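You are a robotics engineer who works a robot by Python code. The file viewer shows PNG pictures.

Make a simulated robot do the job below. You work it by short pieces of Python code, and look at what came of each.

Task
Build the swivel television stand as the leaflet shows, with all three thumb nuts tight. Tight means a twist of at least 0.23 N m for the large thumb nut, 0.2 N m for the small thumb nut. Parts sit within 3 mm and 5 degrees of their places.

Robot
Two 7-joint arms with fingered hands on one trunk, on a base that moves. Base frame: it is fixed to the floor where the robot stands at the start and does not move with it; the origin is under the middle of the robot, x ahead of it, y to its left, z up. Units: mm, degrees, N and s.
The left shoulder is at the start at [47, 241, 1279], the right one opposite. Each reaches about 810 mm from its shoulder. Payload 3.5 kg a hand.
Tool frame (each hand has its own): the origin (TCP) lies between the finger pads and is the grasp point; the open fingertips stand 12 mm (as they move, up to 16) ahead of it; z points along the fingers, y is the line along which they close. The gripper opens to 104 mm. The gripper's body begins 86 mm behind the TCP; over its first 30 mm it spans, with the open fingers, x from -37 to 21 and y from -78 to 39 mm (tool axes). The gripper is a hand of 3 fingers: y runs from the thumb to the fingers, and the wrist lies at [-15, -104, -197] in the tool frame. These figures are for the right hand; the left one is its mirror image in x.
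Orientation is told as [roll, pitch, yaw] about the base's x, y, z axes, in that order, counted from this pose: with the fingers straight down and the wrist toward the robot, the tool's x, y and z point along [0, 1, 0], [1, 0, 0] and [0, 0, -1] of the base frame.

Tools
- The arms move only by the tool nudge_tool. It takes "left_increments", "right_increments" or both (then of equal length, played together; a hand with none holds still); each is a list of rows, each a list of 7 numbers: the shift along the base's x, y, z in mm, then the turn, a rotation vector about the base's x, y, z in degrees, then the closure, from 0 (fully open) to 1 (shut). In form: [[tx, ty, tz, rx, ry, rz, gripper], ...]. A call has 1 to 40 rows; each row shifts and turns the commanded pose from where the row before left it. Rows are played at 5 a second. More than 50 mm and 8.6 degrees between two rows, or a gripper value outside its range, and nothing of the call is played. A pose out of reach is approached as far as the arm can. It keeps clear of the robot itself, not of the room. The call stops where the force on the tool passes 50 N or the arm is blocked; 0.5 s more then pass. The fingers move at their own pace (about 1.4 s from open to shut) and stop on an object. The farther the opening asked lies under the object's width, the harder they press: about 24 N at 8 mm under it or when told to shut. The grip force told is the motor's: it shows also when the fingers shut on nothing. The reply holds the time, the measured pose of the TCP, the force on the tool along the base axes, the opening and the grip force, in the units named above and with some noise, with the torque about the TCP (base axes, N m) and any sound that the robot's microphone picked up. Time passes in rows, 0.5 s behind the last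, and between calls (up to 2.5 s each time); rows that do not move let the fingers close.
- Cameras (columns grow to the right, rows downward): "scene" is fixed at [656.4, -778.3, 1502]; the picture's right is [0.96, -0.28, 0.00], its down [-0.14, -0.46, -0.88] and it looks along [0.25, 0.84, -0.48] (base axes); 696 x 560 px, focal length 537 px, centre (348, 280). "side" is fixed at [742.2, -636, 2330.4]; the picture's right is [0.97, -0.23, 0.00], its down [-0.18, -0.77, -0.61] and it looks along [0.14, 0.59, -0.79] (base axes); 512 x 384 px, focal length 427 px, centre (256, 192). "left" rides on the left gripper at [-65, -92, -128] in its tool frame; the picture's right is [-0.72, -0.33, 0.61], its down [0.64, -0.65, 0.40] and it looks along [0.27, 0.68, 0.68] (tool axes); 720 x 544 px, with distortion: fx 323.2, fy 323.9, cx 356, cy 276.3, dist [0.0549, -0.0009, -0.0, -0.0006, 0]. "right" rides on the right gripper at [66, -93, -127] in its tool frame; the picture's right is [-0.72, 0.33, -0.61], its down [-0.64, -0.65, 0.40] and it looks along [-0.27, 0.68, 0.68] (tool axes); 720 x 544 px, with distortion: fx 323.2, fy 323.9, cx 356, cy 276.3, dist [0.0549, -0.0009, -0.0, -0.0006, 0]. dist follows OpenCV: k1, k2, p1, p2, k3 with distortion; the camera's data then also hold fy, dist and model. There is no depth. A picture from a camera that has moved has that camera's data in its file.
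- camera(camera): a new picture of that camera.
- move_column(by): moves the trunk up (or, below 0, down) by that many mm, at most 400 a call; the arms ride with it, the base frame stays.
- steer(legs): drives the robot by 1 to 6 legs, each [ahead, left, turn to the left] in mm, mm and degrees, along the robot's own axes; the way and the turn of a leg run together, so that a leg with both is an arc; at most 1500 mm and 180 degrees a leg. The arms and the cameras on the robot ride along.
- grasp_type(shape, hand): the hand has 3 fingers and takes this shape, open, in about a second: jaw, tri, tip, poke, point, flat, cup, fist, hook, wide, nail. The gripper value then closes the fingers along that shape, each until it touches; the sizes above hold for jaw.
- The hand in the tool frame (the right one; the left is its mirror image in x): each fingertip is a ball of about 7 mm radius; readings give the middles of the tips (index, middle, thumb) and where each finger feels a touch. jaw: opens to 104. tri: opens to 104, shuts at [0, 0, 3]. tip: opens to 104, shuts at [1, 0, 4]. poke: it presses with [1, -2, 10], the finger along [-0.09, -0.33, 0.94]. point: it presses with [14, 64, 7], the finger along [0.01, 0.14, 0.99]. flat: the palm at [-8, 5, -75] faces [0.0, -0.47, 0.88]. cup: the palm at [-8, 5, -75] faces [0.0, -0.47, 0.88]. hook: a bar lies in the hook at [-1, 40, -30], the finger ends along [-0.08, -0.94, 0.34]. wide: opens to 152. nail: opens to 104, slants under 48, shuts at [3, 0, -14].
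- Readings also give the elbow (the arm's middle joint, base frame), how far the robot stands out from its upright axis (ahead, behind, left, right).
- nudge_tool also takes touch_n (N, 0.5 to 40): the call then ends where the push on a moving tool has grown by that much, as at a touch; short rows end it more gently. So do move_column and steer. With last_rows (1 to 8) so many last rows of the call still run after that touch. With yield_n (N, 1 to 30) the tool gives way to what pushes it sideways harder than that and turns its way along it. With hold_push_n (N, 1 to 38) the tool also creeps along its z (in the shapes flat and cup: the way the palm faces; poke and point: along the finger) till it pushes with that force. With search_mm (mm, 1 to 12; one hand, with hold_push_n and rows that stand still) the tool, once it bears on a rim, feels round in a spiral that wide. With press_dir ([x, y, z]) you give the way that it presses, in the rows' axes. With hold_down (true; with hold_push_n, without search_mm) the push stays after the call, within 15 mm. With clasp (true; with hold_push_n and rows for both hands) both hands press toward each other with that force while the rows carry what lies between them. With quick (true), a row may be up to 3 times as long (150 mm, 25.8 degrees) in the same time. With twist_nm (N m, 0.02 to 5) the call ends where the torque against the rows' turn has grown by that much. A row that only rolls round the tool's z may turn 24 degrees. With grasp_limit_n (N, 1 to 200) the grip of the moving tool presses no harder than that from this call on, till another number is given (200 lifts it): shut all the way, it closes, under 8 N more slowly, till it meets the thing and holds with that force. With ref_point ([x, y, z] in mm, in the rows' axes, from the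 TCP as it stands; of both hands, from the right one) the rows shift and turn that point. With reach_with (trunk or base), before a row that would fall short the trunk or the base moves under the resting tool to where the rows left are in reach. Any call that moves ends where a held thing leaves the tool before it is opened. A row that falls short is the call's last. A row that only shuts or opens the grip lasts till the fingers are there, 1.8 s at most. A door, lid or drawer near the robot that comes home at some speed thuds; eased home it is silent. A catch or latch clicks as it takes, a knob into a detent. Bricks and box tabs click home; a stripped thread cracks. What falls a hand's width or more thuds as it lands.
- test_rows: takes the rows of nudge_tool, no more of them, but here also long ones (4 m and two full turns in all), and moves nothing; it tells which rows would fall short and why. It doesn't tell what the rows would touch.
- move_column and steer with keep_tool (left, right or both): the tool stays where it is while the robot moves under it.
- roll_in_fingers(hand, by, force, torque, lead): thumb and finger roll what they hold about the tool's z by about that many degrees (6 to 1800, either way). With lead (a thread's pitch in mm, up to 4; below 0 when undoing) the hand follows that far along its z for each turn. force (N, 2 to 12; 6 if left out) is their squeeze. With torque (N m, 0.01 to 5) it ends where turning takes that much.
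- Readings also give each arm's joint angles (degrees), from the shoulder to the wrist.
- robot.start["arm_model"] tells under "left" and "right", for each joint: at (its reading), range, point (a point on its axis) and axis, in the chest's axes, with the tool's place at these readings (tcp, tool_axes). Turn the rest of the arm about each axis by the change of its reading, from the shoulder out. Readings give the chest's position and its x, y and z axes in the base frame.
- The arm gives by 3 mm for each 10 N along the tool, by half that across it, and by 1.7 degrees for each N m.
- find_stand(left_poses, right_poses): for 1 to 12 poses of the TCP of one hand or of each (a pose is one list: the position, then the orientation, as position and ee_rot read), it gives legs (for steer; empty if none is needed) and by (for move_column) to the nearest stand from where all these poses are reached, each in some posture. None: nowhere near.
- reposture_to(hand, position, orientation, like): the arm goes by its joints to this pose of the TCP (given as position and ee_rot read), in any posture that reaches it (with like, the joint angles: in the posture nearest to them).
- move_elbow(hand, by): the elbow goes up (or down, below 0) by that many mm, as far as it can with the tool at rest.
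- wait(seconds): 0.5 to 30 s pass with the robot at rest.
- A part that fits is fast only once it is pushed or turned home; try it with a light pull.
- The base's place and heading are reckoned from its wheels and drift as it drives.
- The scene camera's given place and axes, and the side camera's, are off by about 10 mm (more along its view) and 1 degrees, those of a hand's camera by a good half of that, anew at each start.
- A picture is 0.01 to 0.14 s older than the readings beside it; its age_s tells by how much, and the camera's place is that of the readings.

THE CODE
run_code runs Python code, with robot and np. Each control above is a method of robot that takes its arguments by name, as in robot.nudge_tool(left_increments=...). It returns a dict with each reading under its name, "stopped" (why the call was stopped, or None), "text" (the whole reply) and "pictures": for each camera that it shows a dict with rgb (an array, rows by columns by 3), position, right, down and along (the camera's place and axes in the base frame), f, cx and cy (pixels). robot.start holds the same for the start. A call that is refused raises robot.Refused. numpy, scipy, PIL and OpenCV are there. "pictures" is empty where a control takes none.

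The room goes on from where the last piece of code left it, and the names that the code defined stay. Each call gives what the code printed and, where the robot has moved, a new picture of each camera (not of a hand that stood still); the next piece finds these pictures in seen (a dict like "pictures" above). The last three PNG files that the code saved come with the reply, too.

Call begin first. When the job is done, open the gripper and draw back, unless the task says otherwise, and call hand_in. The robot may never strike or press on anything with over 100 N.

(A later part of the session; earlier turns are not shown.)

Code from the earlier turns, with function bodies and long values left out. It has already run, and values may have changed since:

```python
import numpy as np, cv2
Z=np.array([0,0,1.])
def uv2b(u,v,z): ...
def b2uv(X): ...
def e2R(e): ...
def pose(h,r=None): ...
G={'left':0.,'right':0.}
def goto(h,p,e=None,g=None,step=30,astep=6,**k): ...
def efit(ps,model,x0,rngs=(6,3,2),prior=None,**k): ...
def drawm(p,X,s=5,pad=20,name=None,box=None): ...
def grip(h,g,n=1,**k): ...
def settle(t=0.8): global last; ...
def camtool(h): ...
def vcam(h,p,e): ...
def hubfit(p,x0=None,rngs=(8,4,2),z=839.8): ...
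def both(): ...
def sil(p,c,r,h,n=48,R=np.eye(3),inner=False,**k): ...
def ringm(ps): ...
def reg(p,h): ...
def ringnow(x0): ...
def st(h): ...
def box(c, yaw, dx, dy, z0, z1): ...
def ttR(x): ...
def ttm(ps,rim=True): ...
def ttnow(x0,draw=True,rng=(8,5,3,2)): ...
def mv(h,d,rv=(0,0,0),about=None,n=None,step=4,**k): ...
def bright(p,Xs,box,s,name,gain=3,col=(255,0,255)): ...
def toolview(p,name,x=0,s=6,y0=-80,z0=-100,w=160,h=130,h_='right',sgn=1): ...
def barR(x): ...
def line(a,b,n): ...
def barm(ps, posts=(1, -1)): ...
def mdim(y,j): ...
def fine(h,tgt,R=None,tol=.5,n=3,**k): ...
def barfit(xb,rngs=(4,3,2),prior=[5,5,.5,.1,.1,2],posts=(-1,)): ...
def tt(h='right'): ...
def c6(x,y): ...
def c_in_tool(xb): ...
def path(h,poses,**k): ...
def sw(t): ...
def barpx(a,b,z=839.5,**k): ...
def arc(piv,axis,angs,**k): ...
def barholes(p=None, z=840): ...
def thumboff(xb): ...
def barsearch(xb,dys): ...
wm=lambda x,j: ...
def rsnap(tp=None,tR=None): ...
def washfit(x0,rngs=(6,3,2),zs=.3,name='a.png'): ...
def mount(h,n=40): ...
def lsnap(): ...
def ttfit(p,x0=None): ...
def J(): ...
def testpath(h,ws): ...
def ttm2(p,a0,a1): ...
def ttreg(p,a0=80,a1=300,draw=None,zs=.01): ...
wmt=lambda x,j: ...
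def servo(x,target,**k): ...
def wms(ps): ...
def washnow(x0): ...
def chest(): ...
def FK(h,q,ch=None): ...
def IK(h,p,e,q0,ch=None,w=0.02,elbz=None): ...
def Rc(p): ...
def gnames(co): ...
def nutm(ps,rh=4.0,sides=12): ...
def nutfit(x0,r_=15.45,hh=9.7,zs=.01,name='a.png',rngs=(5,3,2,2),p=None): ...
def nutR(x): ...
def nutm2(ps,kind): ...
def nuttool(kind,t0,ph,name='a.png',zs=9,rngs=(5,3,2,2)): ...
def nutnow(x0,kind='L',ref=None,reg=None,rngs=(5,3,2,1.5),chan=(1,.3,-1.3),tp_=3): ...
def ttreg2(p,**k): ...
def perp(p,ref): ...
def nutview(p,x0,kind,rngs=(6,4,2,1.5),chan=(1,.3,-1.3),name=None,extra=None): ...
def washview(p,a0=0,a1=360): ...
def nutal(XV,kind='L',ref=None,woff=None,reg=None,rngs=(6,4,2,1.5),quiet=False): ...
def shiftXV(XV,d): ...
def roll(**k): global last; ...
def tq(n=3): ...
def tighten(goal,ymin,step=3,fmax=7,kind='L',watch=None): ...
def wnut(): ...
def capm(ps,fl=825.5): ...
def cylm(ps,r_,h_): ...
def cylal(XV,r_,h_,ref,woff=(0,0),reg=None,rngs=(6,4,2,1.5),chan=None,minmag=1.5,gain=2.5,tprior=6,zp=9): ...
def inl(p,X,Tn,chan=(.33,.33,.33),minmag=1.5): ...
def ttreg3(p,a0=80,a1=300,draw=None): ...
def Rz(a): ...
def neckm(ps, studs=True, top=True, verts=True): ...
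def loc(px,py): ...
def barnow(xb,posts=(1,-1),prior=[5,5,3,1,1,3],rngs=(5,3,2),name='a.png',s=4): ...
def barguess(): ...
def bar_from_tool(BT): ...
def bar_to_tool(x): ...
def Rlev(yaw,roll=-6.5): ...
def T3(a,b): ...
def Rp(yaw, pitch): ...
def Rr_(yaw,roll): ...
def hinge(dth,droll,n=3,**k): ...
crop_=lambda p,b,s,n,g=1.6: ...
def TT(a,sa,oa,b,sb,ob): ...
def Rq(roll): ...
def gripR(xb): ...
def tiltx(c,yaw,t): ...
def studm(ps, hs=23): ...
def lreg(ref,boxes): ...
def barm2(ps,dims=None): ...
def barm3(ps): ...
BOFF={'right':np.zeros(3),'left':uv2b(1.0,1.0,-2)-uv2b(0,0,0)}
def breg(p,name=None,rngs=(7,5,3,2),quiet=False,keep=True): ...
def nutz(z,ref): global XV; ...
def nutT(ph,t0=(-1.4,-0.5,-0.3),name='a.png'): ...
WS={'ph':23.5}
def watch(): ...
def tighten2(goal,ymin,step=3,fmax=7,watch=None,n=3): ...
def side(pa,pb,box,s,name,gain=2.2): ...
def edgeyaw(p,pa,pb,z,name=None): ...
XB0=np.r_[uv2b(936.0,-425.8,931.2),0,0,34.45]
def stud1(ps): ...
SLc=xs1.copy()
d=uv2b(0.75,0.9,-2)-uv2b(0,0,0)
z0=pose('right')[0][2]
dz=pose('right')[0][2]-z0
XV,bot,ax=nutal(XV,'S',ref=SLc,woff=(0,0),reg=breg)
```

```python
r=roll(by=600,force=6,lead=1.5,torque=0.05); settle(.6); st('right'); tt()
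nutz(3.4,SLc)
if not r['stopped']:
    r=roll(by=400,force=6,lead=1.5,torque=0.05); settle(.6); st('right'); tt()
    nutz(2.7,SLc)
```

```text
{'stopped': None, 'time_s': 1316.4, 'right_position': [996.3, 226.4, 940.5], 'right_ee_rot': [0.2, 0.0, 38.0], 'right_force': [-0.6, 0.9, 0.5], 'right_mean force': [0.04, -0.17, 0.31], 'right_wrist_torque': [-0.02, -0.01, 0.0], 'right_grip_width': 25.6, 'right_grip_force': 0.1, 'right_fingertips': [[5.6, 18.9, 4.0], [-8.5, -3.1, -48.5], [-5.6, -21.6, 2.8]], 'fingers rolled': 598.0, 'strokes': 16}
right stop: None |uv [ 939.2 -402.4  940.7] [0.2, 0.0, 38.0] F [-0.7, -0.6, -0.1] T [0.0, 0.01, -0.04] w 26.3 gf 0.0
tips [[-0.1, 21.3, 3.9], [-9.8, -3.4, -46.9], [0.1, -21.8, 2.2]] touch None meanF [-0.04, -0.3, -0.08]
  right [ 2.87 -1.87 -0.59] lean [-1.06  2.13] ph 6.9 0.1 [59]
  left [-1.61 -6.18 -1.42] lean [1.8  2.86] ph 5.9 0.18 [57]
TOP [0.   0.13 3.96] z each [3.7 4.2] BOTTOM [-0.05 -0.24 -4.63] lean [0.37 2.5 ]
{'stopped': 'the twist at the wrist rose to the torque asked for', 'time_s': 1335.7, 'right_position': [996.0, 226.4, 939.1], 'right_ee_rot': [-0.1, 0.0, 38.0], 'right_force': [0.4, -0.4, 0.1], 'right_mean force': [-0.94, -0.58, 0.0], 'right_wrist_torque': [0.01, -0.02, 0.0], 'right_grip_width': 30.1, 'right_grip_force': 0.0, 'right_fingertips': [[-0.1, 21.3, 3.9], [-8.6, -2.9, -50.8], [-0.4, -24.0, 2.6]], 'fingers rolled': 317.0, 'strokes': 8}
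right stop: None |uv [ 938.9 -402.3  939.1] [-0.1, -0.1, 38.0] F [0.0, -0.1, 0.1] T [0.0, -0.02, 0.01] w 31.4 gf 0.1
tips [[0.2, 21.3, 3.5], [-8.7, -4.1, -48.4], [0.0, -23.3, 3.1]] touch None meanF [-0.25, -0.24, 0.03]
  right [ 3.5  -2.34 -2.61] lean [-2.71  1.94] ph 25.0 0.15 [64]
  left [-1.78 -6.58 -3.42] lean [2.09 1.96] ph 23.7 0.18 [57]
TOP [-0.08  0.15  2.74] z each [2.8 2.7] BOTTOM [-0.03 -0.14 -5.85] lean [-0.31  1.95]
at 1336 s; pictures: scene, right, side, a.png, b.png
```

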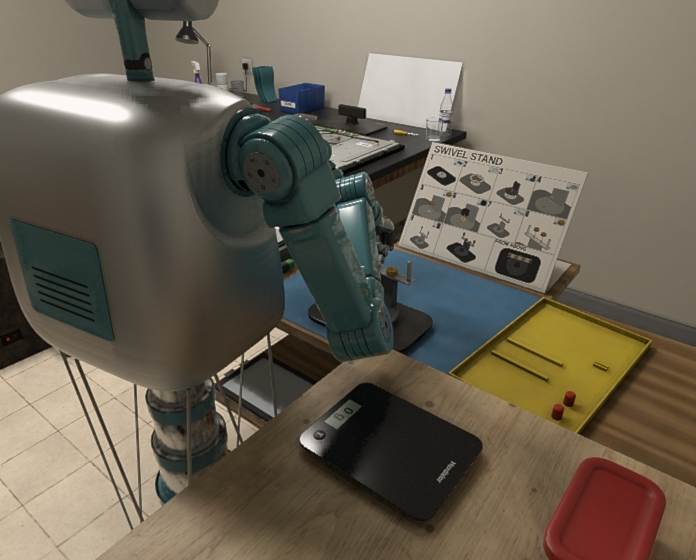

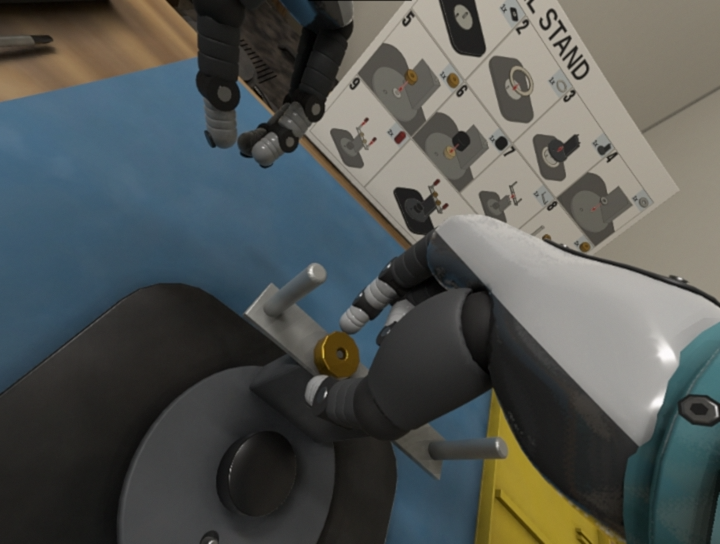

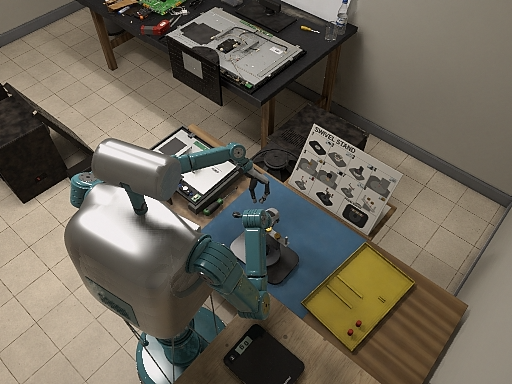

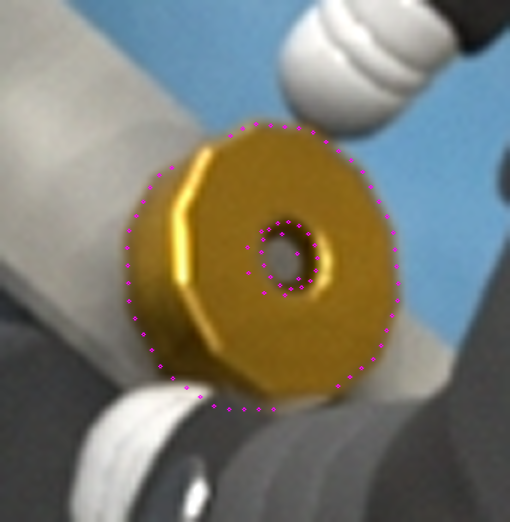

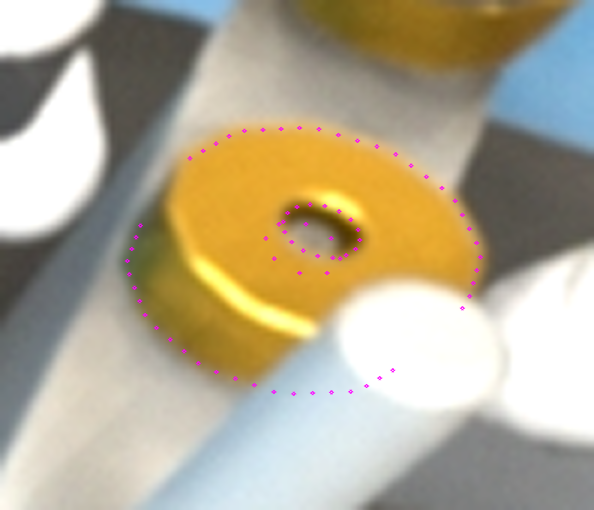

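```python
tp,tR=pose('right'); TS=tp.copy(); print(b2uv(TS))
grip('right',0.6,1)
mv('right',(0,0,28),n=5)
last=robot.grasp_type(shape='tri',hand='right'); G['right']=0
grip('right',0.64,1); tt()
testpath('right',[(TS+Z*28,[0,0,68]),(TS,[0,0,68]),(TS,[0,0,28])])
goto('right',TS+Z*28,[0,0,68],step=6,astep=4,touch_n=3); settle(.6); J()
mv('right',(0,0,-14),n=6,touch_n=2.5); settle(.6)
NREF=SLc
x=nutT(24.3,t0=(-1.4,-0.5,13))
```

```text
[ 938.94 -402.33  939.1 ]
right stop: None |uv [ 938.9 -402.4  939.1] [-0.1, 0.0, 38.0] F [-0.3, 0.2, 0.7] T [0.0, -0.01, 0.0] w 41.0 gf 0.0
right stop: None |uv [ 939.8 -400.4  967.4] [-0.1, -0.1, 38.0] F [0.8, 0.6, 0.2] T [0.01, -0.01, -0.04] w 41.0 gf 0.1
right stop: None |uv [ 939.8 -400.3  967.3] [-0.1, -0.1, 38.0] F [0.6, -0.9, -0.2] T [0.02, 0.02, -0.03] w 38.1 gf 0.1
tips [[9.2, 25.0, 5.0], [-8.0, 25.5, 3.9], [-0.1, -27.1, 3.1]] touch None meanF [0.13, 0.03, 0.04]
every row is in reach
right stop: None |uv [ 938.9 -403.7  968.1] [-0.2, 0.0, 68.0] F [-0.5, 0.1, -0.2] T [0.0, 0.01, 0.0] w 38.2 gf 0.1
elbow [ 676. -628. 1020.] [12.8, 28.8, -12.3, 129.6, 30.3, -89.5, 10.0]
right stop: None |uv [ 938.2 -404.2  954.2] [-0.1, 0.1, 67.9] F [0.1, -0.2, 0.6] T [-0.01, -0.01, 0.02] w 38.2 gf 0.1
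nut tool [ 0.42  1.38 13.4 ] ph 25.3 0.13 [64] | by bar [ 1.87 -0.86  9.65]
at 1346 s; pictures: scene, right, side, a.png
```

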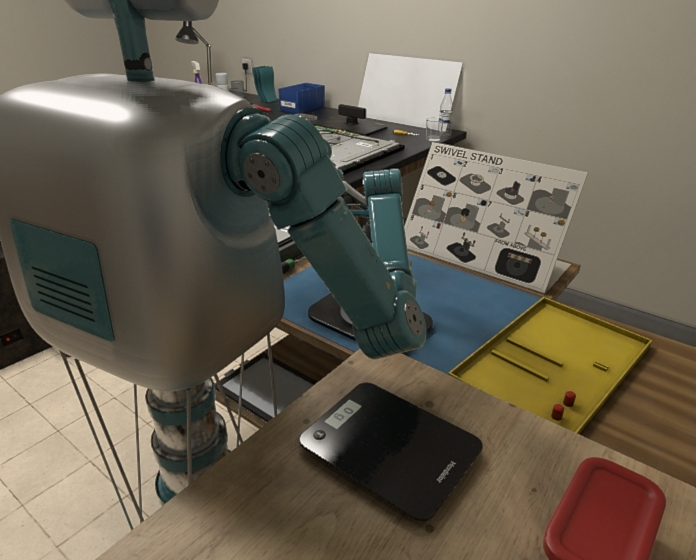

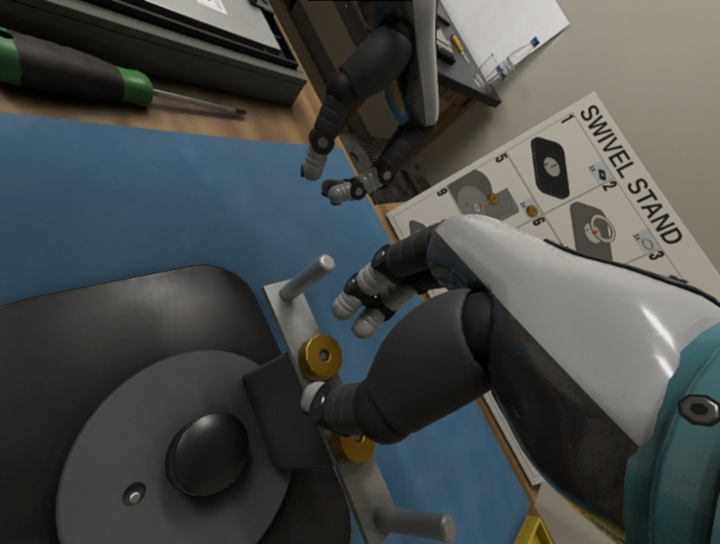

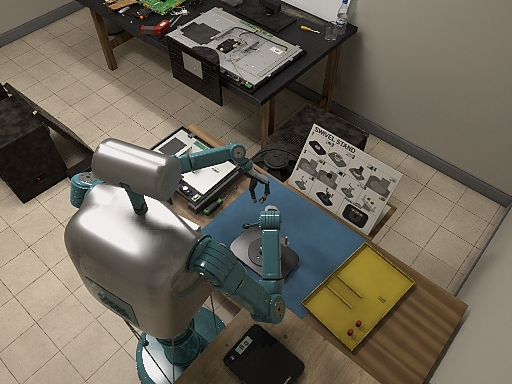

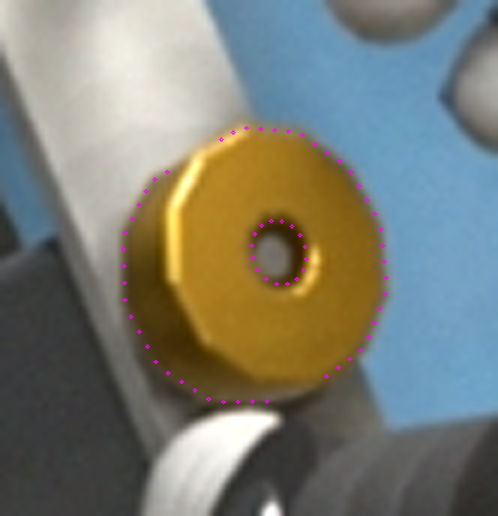

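```python
tp,tR=pose('right'); mv('right',tR[:,0]*2.3+tR[:,1]*0.1,n=2)
mv('right',(0,0,-13),n=8,touch_n=2.5); settle(.8); tt()
x=nutT(25)
```

```text
right stop: None |uv [ 937.4 -401.9  955.5] [-0.1, 0.0, 67.9] F [-0.2, 0.6, 1.0] T [0.0, -0.02, 0.04] w 38.2 gf 0.1
right stop: None |uv [ 937.6 -401.9  941. ] [-0.1, 0.0, 67.9] F [-0.2, 0.4, -0.2] T [0.0, 0.0, 0.0] w 38.2 gf 0.0
tips [[9.0, 26.0, 4.1], [-9.2, 26.8, 4.6], [-0.1, -27.1, 3.1]] touch None meanF [0.0, -0.09, -0.12]
nut tool [-2.    0.73 -0.09] ph 25.2 0.11 [64] | by bar [-0.47 -1.61 -3.58]
at 1350 s; pictures: scene, right, side, a.png
```

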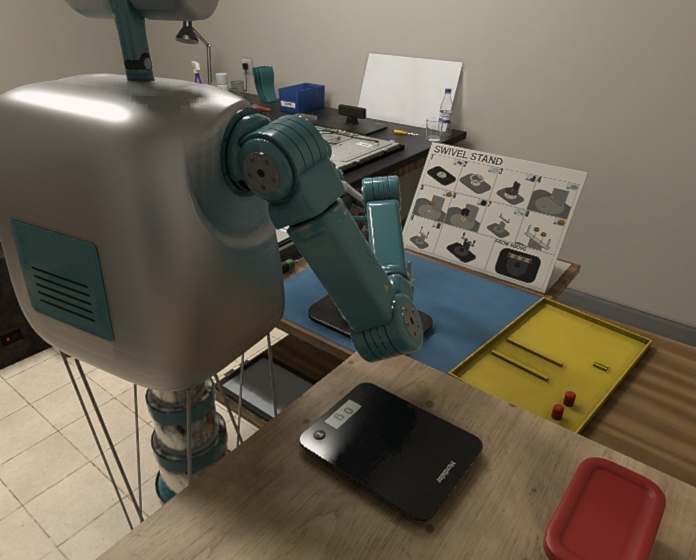

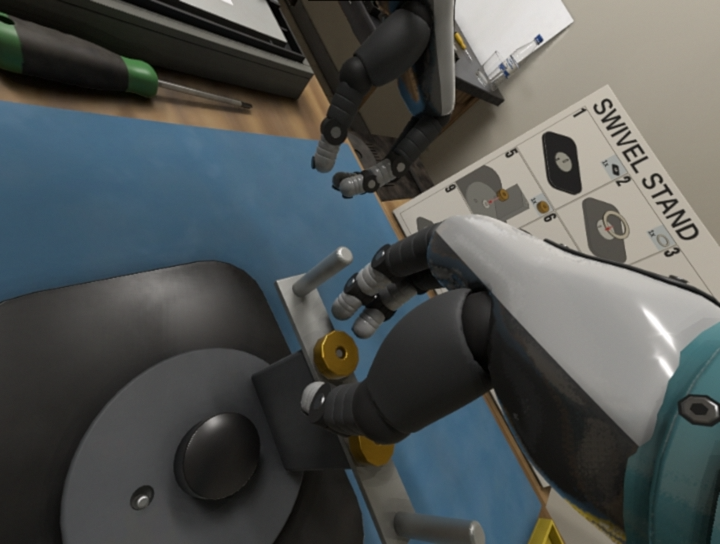

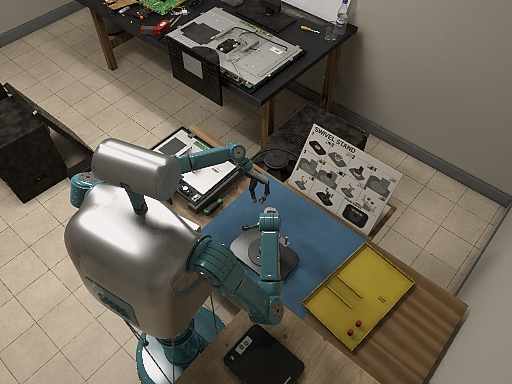

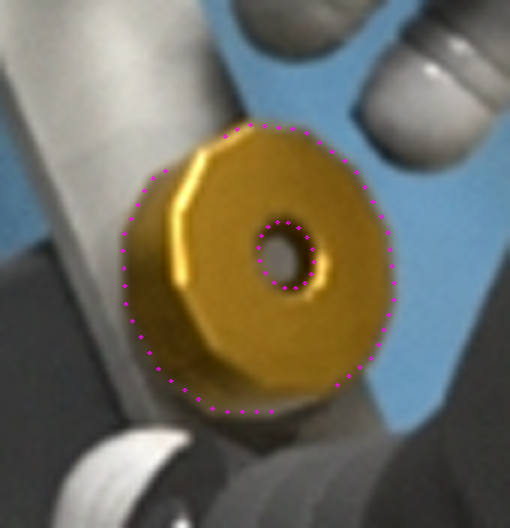

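```python
tp,tR=pose('right'); mv('right',tR[:,1]*0.2)
grip('right',1.0,1,grasp_limit_n=8); grip('right',1.0,3,grasp_limit_n=20); tt()
WS['ph']=24.5
def watch():
    p=lsnap(); x0=XB0.copy(); x0[:3]+=BOFF['left']
    x,e,n=efit([p],barm3([p]),x0,rngs=(5,3,2),prior=[3,3,3,.3,.3,2])
    Rr=barR(XB0)@barR(x).T; q=dict(p); q['position']=XB0[:3]+Rr@(p['position']-x[:3])
    for k in ('right','down','along'): q[k]=Rr@p[k]
    best=None
    for dp in (0,-4):
        xx,ax,e2,n=nutview(q,np.r_[NREF+uv2b(-1.75,-6.6,-3.4)-uv2b(0,0,0),WS['ph']+dp,0,0],'S',rngs=(3,2,1.5))
        if best is None or e2<best[1]: best=(xx,e2)
    WS['ph']=best[0][3]
    return 'bar yaw %.2f'%x[5], 'nut ph %.1f (%.2f)'%(best[0][3],best[1])
tighten2(0.24,28,step=3,watch=watch,n=2); tt(); J()
```

```text
right stop: None |uv [ 937.6 -402.   941. ] [-0.1, 0.0, 67.9] F [0.1, 0.0, 0.2] T [-0.01, 0.02, -0.03] w 38.2 gf 0.0
right stop: None |uv [ 937.5 -402.1  940.7] [-0.1, 0.1, 67.9] F [0.9, -0.2, -0.5] T [0.0, -0.01, 0.05] w 18.4 gf 5.5
right stop: None |uv [ 937.4 -402.1  940.9] [-0.1, 0.0, 67.9] F [-0.3, -0.9, 0.2] T [0.02, 0.0, 0.01] w 14.8 gf 19.2
tips [[9.4, 12.7, 4.6], [-9.5, 13.4, 4.5], [1.2, -17.8, 2.8]] touch [[6.7, 10.4, 4.3], [-6.5, 11.3, 3.5], [0.1, -12.6, 3.0]] meanF [-0.24, -0.9, -0.07]
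yaw 65.1 Tz 0.020 F [-0.6 -0.2 -0.2] w 14.5 20.2 None [] ('bar yaw 35.23', 'nut ph 35.7 (0.21)')
yaw 62.4 Tz 0.035 F [-0.9 -0.1 -0. ] w 14.6 20.3 None [] ('bar yaw 34.12', 'nut ph 35.4 (0.16)')
yaw 59.4 Tz 0.130 F [-1.7  0.6 -0.1] w 14.5 20.5 None [] ('bar yaw 33.91', 'nut ph 34.3 (0.14)')
yaw 56.3 Tz 0.150 F [-0.4  0.6  0.2] w 13.8 20.1 None [] ('bar yaw 34.23', 'nut ph 42.5 (0.27)')
yaw 53.6 Tz 0.205 F [0.6 0.  0.1] w 13.9 20.0 None [] ('bar yaw 34.19', 'nut ph 50.7 (0.18)')
yaw 50.4 Tz 0.215 F [ 0.7 -0.2  0.2] w 13.9 20.0 None [] ('bar yaw 34.17', 'nut ph 48.3 (0.10)')
yaw 47.5 Tz 0.205 F [ 0.2 -0.   0.1] w 13.9 19.6 None [] ('bar yaw 34.08', 'nut ph 46.4 (0.10)')
yaw 44.5 Tz 0.235 F [-0.2  0.2  0.2] w 13.9 19.7 None [] ('bar yaw 34.03', 'nut ph 44.4 (0.12)')
yaw 41.4 Tz 0.200 F [ 0.4 -0.2  0.1] w 13.9 20.3 None [] ('bar yaw 33.95', 'nut ph 41.2 (0.14)')
yaw 38.6 Tz 0.205 F [-0.   0.1 -0. ] w 13.9 19.8 None [] ('bar yaw 33.96', 'nut ph 38.9 (0.15)')
yaw 35.7 Tz 0.240 F [ 0.4 -0.4 -0.1] w 13.9 19.9 None [] ('bar yaw 33.94', 'nut ph 35.8 (0.16)')
tips [[9.4, 12.7, 4.6], [-7.7, 14.1, 4.2], [1.2, -16.7, 3.4]] touch [[6.0, 10.0, 3.8], [-6.0, 11.2, 3.9], [0.6, -11.7, 3.7]] meanF [0.92, -0.82, -0.17]
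elbow [ 648. -566.  992.] [9.0, 16.4, -18.2, 129.6, -2.4, -96.9, 32.5]
at 1371 s; pictures: scene, right, side
```

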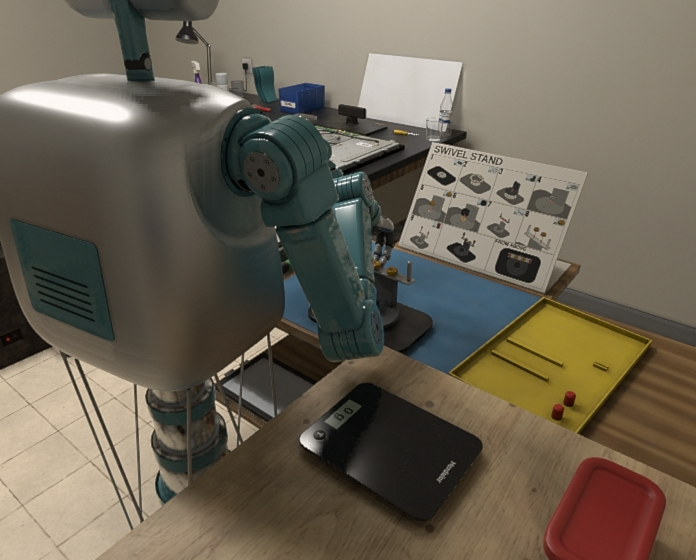

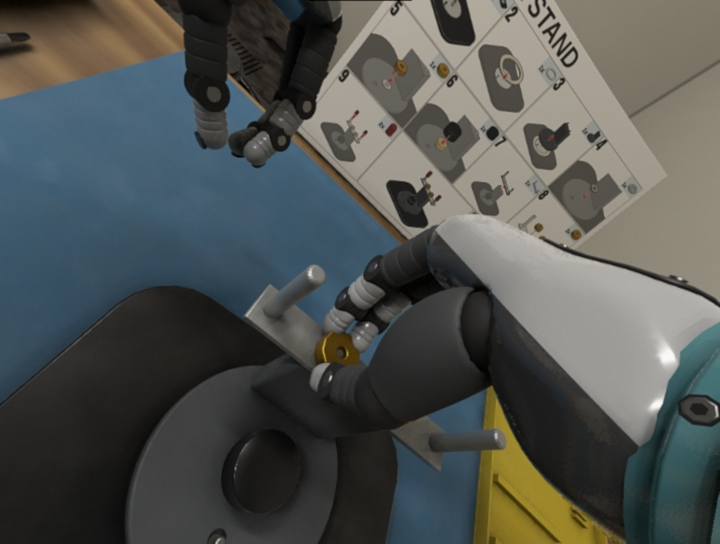

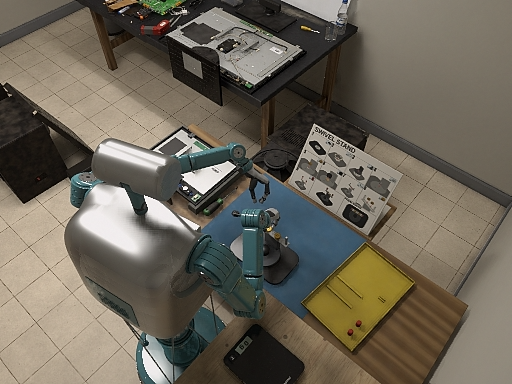

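```python
T,F=tq(6); print(T[2],F)
tighten2(0.245,27,step=3,watch=watch,n=6); tt(); J()
```

```text
0.24166666666666667 [ 0.98 -0.7   0.07]
yaw 32.8 Tz 0.247 F [ 0.4 -0.2  0. ] w 13.9 19.8 None [] ('bar yaw 33.81', 'nut ph 32.6 (0.12)')
tips [[9.4, 12.7, 4.6], [-7.7, 14.1, 4.2], [1.2, -16.7, 3.4]] touch [[5.6, 10.0, 4.1], [-5.8, 11.2, 3.2], [0.9, -12.1, 2.5]] meanF [0.38, -0.04, 0.28]
elbow [ 644. -561.  991.] [9.1, 15.3, -18.7, 129.4, -4.9, -98.1, 34.3]
at 1378 s; pictures: scene, side
```

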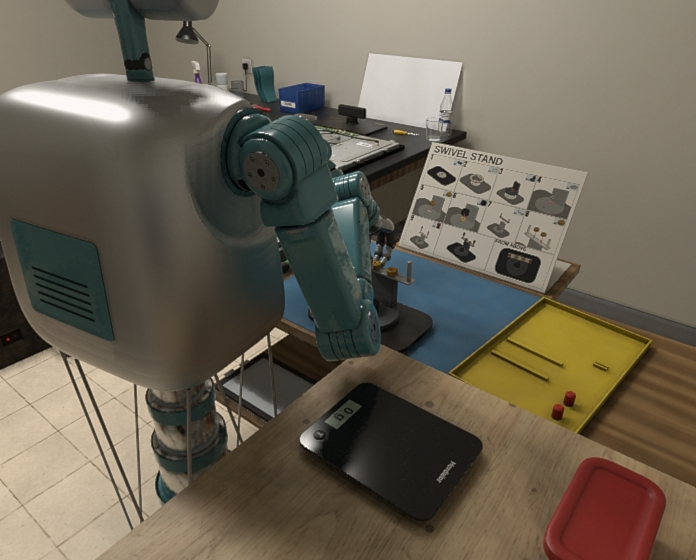

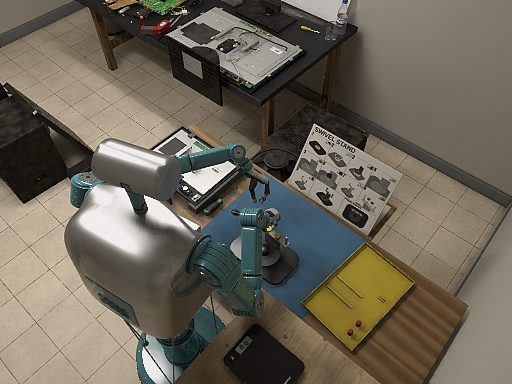

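```python
for i in range(5):
    mv('right',(0,0,0),rv=(0,0,3),n=2,quiet=True); T,F=tq(1); print(last['right_ee_rot'],T,F)
    if T[2]<0.06: break
grip('right',0.62,1); settle(.5); tt()
mv('right',(0,0,22),n=5)
goto('right',uv2b(962,-428,992),[0,0,36],step=8,astep=3); settle(.8)
def barfit(p,y0=34,name=None):
    x0=XB0.copy(); x0[:3]+=BOFF[p['cam']]; x0[5]=y0
    x,e,n=efit([p],barm3([p]),x0,rngs=(7,5,3,2),prior=[3,3,3,.3,.3,2]); print(p['cam'],b2uv(x[:3]),x[3:],e,n)
    if name:
        q2=dict(p); q2['rgb']=np.clip(p['rgb']*1.3,0,255).astype(np.uint8); drawm(q2,barm3([p])(x,0)[0],s=4,pad=15,name=name)
    return x
PR5=rsnap(); PL5=lsnap()
barfit(PR5,33.8,'a.png'); barfit(PL5,33.8,'b.png')
def baseyaw(p):
    return [edgeyaw(p,(470+(845-750)/3,150+215/3),(470+(752-750)/3,150+425/3),835),edgeyaw(p,(470+(1495-750)/3,150+700/3),(470+(1472-750)/3,150+1130/3),835),edgeyaw(p,(470+(1180-750)/3,150+213/3),(470+(1370-750)/3,150+273/3),835)]
_=baseyaw(PL5)
```

```text
[0.1, -0.2, 35.4] [0.05 0.01 0.18] [ 2.43 -0.79 -0.18]
[0.0, -0.2, 38.3] [ 0.04 -0.01  0.12] [ 2.47 -1.18  0.3 ]
[0.0, -0.2, 41.1] [ 0.01 -0.02  0.09] [ 0.35 -1.91  0.44]
[-0.1, -0.2, 43.9] [-0.02 -0.02  0.  ] [-0.5  -2.79  0.11]
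right stop: None |uv [ 937.8 -402.   940.6] [0.0, -0.2, 43.9] F [-0.3, 0.8, 0.4] T [0.0, -0.01, 0.0] w 38.6 gf 0.1
tips [[7.7, 27.2, 5.0], [-8.6, 26.3, 4.3], [0.0, -27.9, 3.1]] touch None meanF [-0.39, 0.1, -0.27]
right stop: None |uv [ 936.8 -403.2  963.5] [0.0, -0.3, 43.9] F [0.1, -0.6, 0.0] T [0.03, 0.02, -0.02] w 38.8 gf 0.0
right stop: None |uv [ 962.4 -426.8  991.9] [0.0, 0.2, 36.3] F [-0.3, 0.3, 0.0] T [0.03, -0.02, 0.02] w 38.8 gf 0.1
right [ 935.89 -426.31  932.19] [ 0.21 -0.02 33.79] 0.2 [94]
left [ 938.26 -422.57  931.63] [ 0.19  0.02 33.74] 0.22 [87]
yaw 36.42 [ 976.33 -492.13  835.  ] [ 975.77 -416.6   835.  ] 0.08 [30]
yaw 36.88 [ 805.26 -422.56  835.  ] [ 804.04 -343.6   835.  ] 0.07 [30]
yaw 36.73 [ 887.44 -552.78  835.  ] [ 845.72 -553.31  835.  ] 0.05 [30]
at 1388 s; pictures: scene, right, side, a.png, b.png
```

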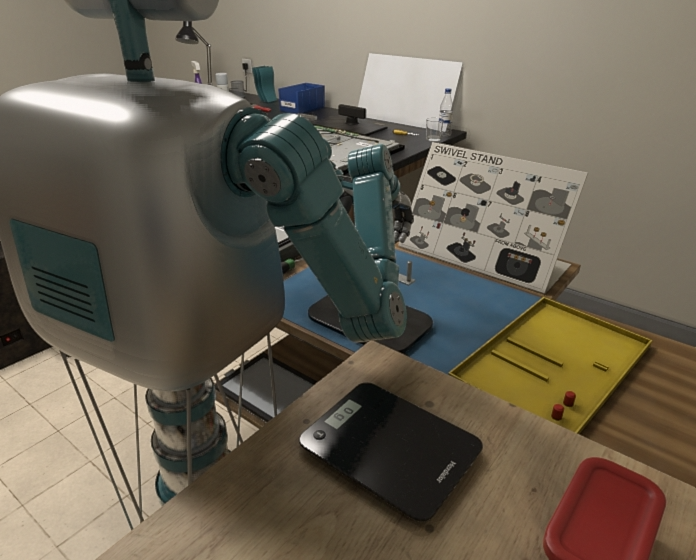

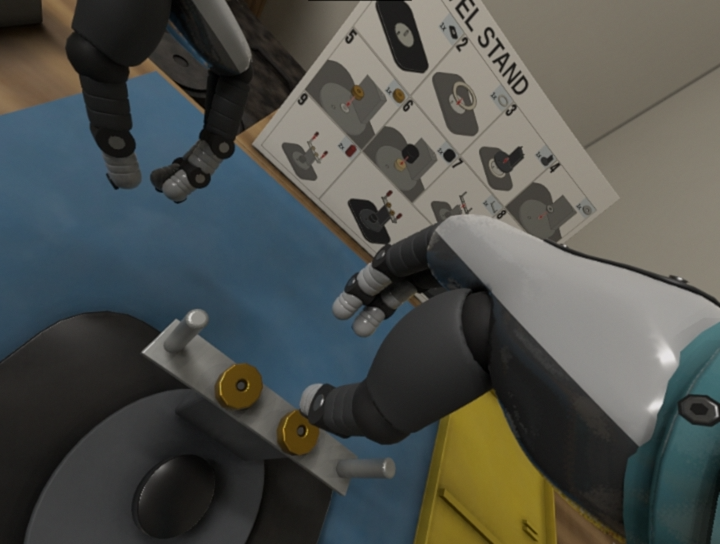

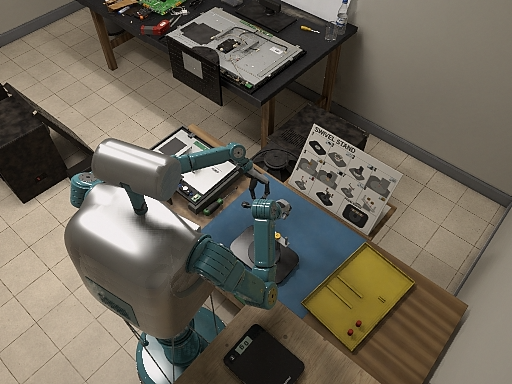

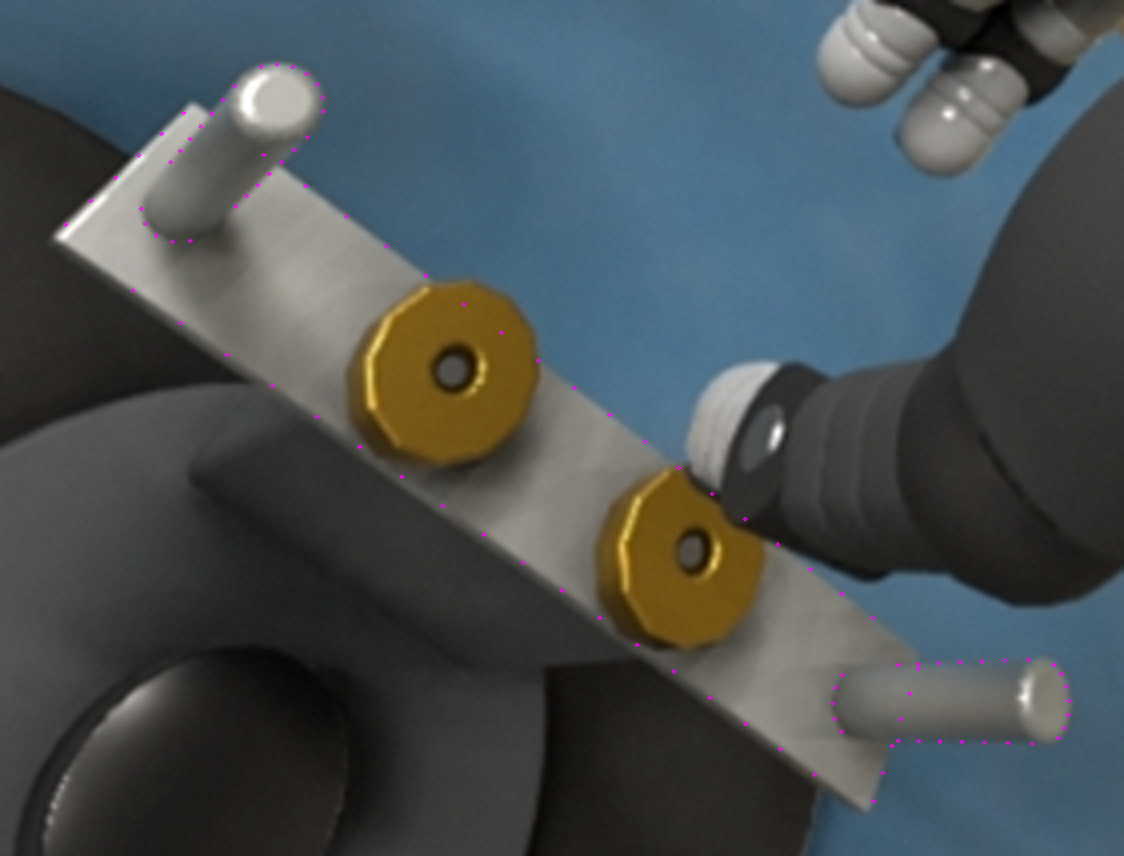

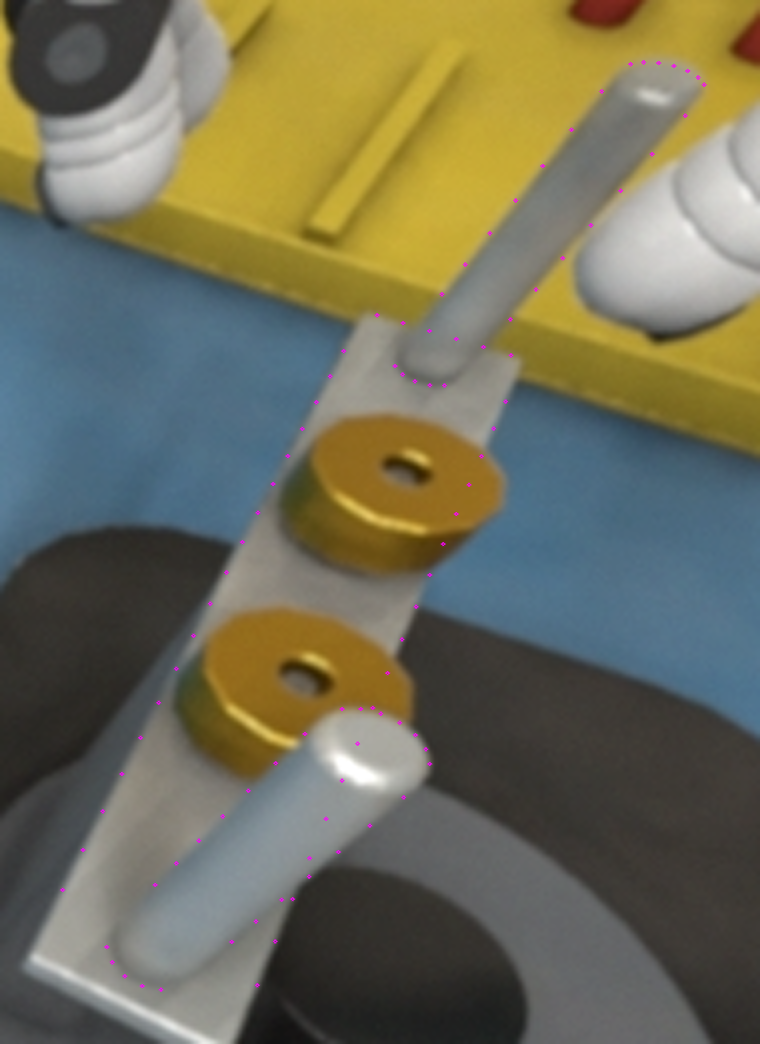

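```python
XB0=np.r_[uv2b(936.0,-426.4,931.2),0,0,33.78]
BOFF['right']=uv2b(0,0,1)-uv2b(0,0,0); BOFF['left']=uv2b(2.3,3.8,.4)-uv2b(0,0,0)
PRt=XB0[:3]-barR(XB0)[:,1]*66; AX=uv2b(890.2,-423.4,931.2)
rr=PRt-AX; tang=np.cross(Z,rr); tang/=np.linalg.norm(tang); yawp=np.degrees(np.arctan2(tang[1],tang[0])); print(b2uv(PRt),np.linalg.norm(rr),yawp)
Rg=e2R([0,0,66]); P=PRt+Rg[:,1]*11+Rg[:,0]*0.5
testpath('right',[(np.r_[P[:2],1000],Rg),(np.r_[P[:2],960],Rg)])
mv('right',(0,0,10),n=2)
goto('right',np.r_[P[:2],1000],Rg,step=10,astep=4); settle(.8); J()
def posttool(s=-1,h=45):
    p=rsnap(); x=barfit(p,XB0[5],'a.png'); tp,tR=pose('right'); print('post top in tool',tR.T@(x[:3]+s*barR(x)[:,1]*66+Z*h-tp)); return x
x=posttool()
```

```text
[ 933.44 -492.35  931.2 ] 81.3889224831906 68.09453670132636
every row is in reach
right stop: None |uv [ 961.9 -426.  1001.3] [0.0, 0.1, 36.3] F [-0.3, -0.2, -0.3] T [-0.02, 0.01, -0.01] w 38.8 gf 0.1
right stop: None |uv [ 942.5 -488.5  999.5] [-0.1, 0.1, 65.8] F [0.1, -0.8, -0.7] T [0.0, 0.02, -0.01] w 38.8 gf 0.1
elbow [ 664. -655. 1030.] [9.0, 32.4, 6.6, 130.8, 42.4, -94.3, 1.7]
right [ 937.05 -428.01  931.73] [ 0.02 -0.46 33.78] 0.22 [97]
post top in tool [ -0.29 -11.26  22.91]
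at 1392 s; pictures: scene, right, side, a.png
```

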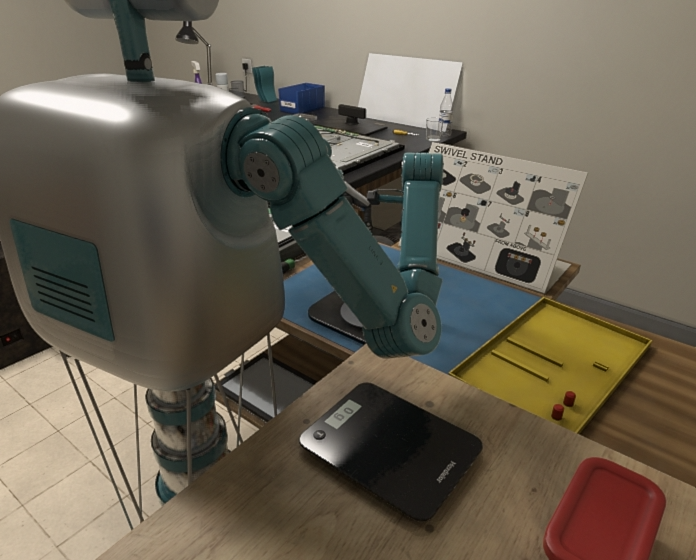

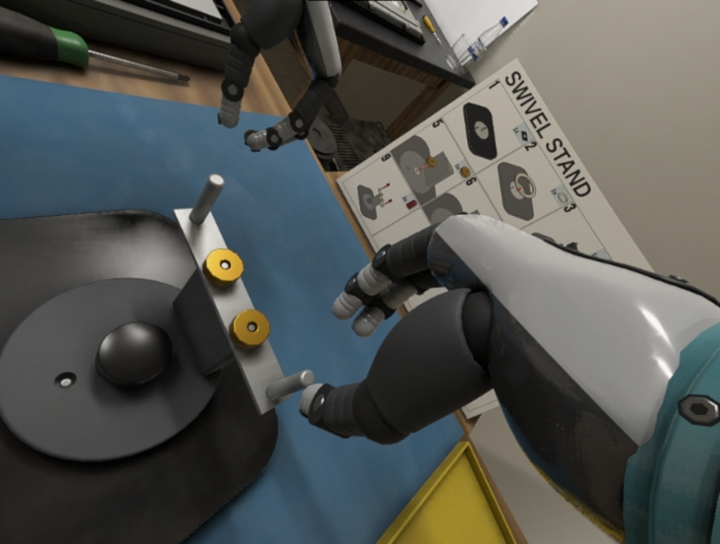

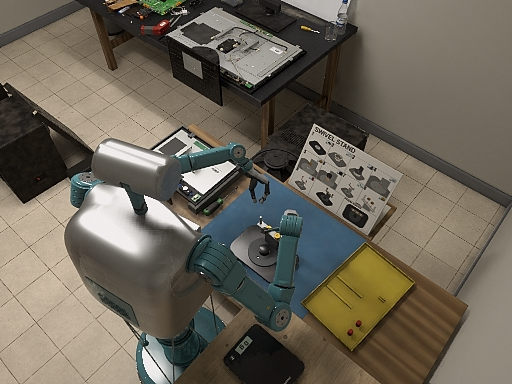

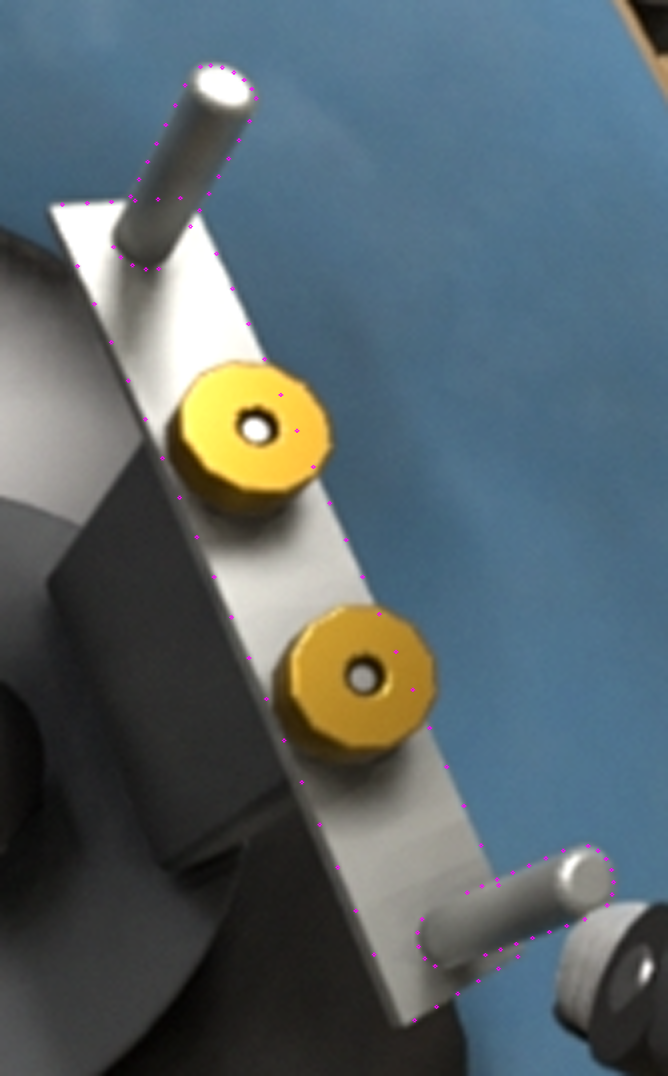

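```python
mv('right',(0,0,-40),n=12,touch_n=2.5); settle(.6); tt()
import io,contextlib
def state():
    p=lsnap()
    x0=XB0.copy(); x0[:3]+=BOFF['left']; x0[5]=WS['by']; x0[:3]=AX+BOFF['left']+Rz(WS['by']-XB0[5])@(XB0[:3]-AX)
    x,e,n=efit([p],barm3([p]),x0,rngs=(5,3,2),prior=[3,3,3,.3,.3,2]); WS['by']=x[5]
    with contextlib.redirect_stdout(io.StringIO()): E=baseyaw(p)
    ys=[np.degrees(np.arctan2(*(X[-1]-X[0])[1::-1]))%90 for X in E]
    return 'bar %.2f base %.2f'%(x[5],np.mean(ys)),'edges',[round(float(v),1) for v in (b2uv(E[0].mean(0))[0],b2uv(E[1].mean(0))[0],b2uv(E[2].mean(0))[1])],e
WS['by']=33.8
print(state())
tp,tR=pose('right'); dp=tR[:,1].copy()
mv('right',dp*9,n=18,touch_n=2.0); settle(.6); tt()
for i in range(4):
    settle(2); F=np.array(last['right_mean force']); print(F.round(1),'push %.1f'%(-F@dp),state())
    if -F@dp<2.8: mv('right',dp*0.4,quiet=True)
```

```text
right stop: None |uv [ 943.4 -487.   959.2] [-0.1, 0.1, 65.8] F [-0.4, 0.0, 0.2] T [-0.02, -0.02, -0.02] w 38.8 gf 0.1
tips [[7.7, 27.2, 5.0], [-8.6, 26.3, 4.3], [0.0, -27.9, 3.1]] touch None meanF [0.02, 0.14, 0.22]
('bar 33.74 base 36.68', 'edges', [976.0, 804.7, -553.0], 0.21)
right stop: stopped in row 18 (right hand): the force on the tool changed by as much as was asked; the |uv [ 949.2 -483.2  960.3] [-0.1, 0.1, 65.8] F [-0.7, -1.8, 1.1] T [-0.04, -0.02, 0.0] w 39.3 gf 0.0
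tips [[7.7, 27.2, 5.0], [-8.6, 26.3, 4.3], [0.0, -27.9, 3.1]] touch [None, None, [0.0, -22.1, 2.9]] meanF [-1.26, -2.51, 0.4]
[-1.5 -2.7 -0.2] push 3.1 ('bar 33.85 base 36.78', 'edges', [976.4, 805.3, -552.7], 0.2)
[-1.4 -3.3  0.1] push 3.5 ('bar 33.87 base 36.75', 'edges', [976.4, 805.3, -552.7], 0.23)
[-1.7 -3.3 -0. ] push 3.7 ('bar 33.86 base 36.74', 'edges', [976.4, 805.3, -552.7], 0.24)
[-1.5 -3.2 -0.1] push 3.5 ('bar 33.86 base 36.76', 'edges', [976.5, 805.4, -552.7], 0.24)
at 1408 s; pictures: scene, right, side
```

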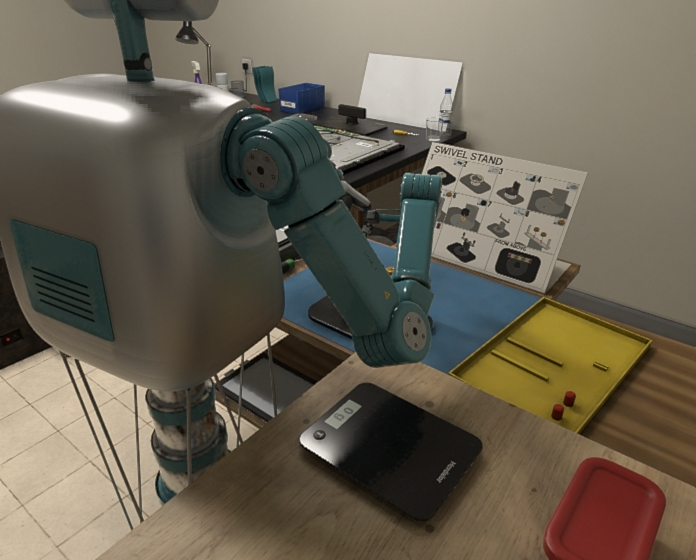

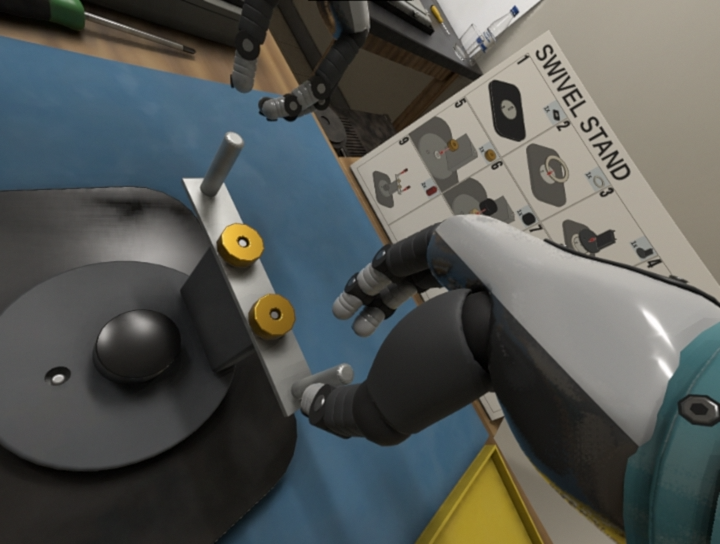

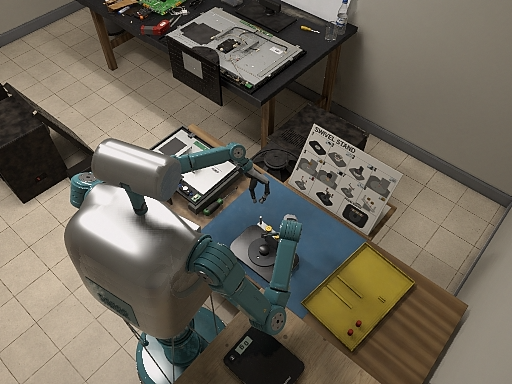

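```python
mv('right',-dp*6,n=4); settle(.8); tt()
PR6=rsnap(); PL6=lsnap()
a=breg(PR6); b=breg(PL6)
cs=[]
for s in (1,-1):
    X=XB0[:3]+barR(XB0)[:,1]*23*s+Z*11.7; best=None
    for ph in (0,10,20):
        m=nutm2([a,b],'S'); x,e,n=efit([a,b],m,np.r_[X,ph,0,0],rngs=(4,2,1.5),chan=(1,.3,-1.3),minmag=1.5,prior=[9,9,9,30,.5,.5])
        if best is None or e<best[1]: best=(x,e)
    cs.append(best[0][:3]); print(s,barR(XB0).T@(best[0][:3]-XB0[:3]),best[0][3:],best[1])
d=cs[0]-cs[1]; print('stud line yaw',np.degrees(np.arctan2(d[1],d[0]))-90)
bright(PR6,[uv2b(890.2,-423.4,851.3)],(0,250,260,480),5,'a.png',gain=2.5)
```

```text
right stop: None |uv [ 945.3 -486.9  960.3] [-0.1, 0.0, 65.8] F [-0.5, 0.7, 0.4] T [-0.01, -0.03, -0.01] w 39.7 gf 0.2
tips [[7.7, 27.2, 5.0], [-8.6, 26.3, 4.3], [-0.3, -26.5, 3.1]] touch None meanF [0.18, -0.24, -0.29]
 breg right [ 0.69 -0.98  0.99] [ 0.04 -0.02 33.94] 0.21 [97]
 breg left [2.53 3.73 0.45] [ 0.2   0.04 33.84] 0.22 [88]
1 [-0.46 23.63 11.73] [23.48  0.08  0.05] 0.22
-1 [ -0.79 -22.36  11.56] [29.74  0.12  0.04] 0.2
stud line yaw 33.37015640323621
at 1410 s; pictures: scene, right, side, a.png
```

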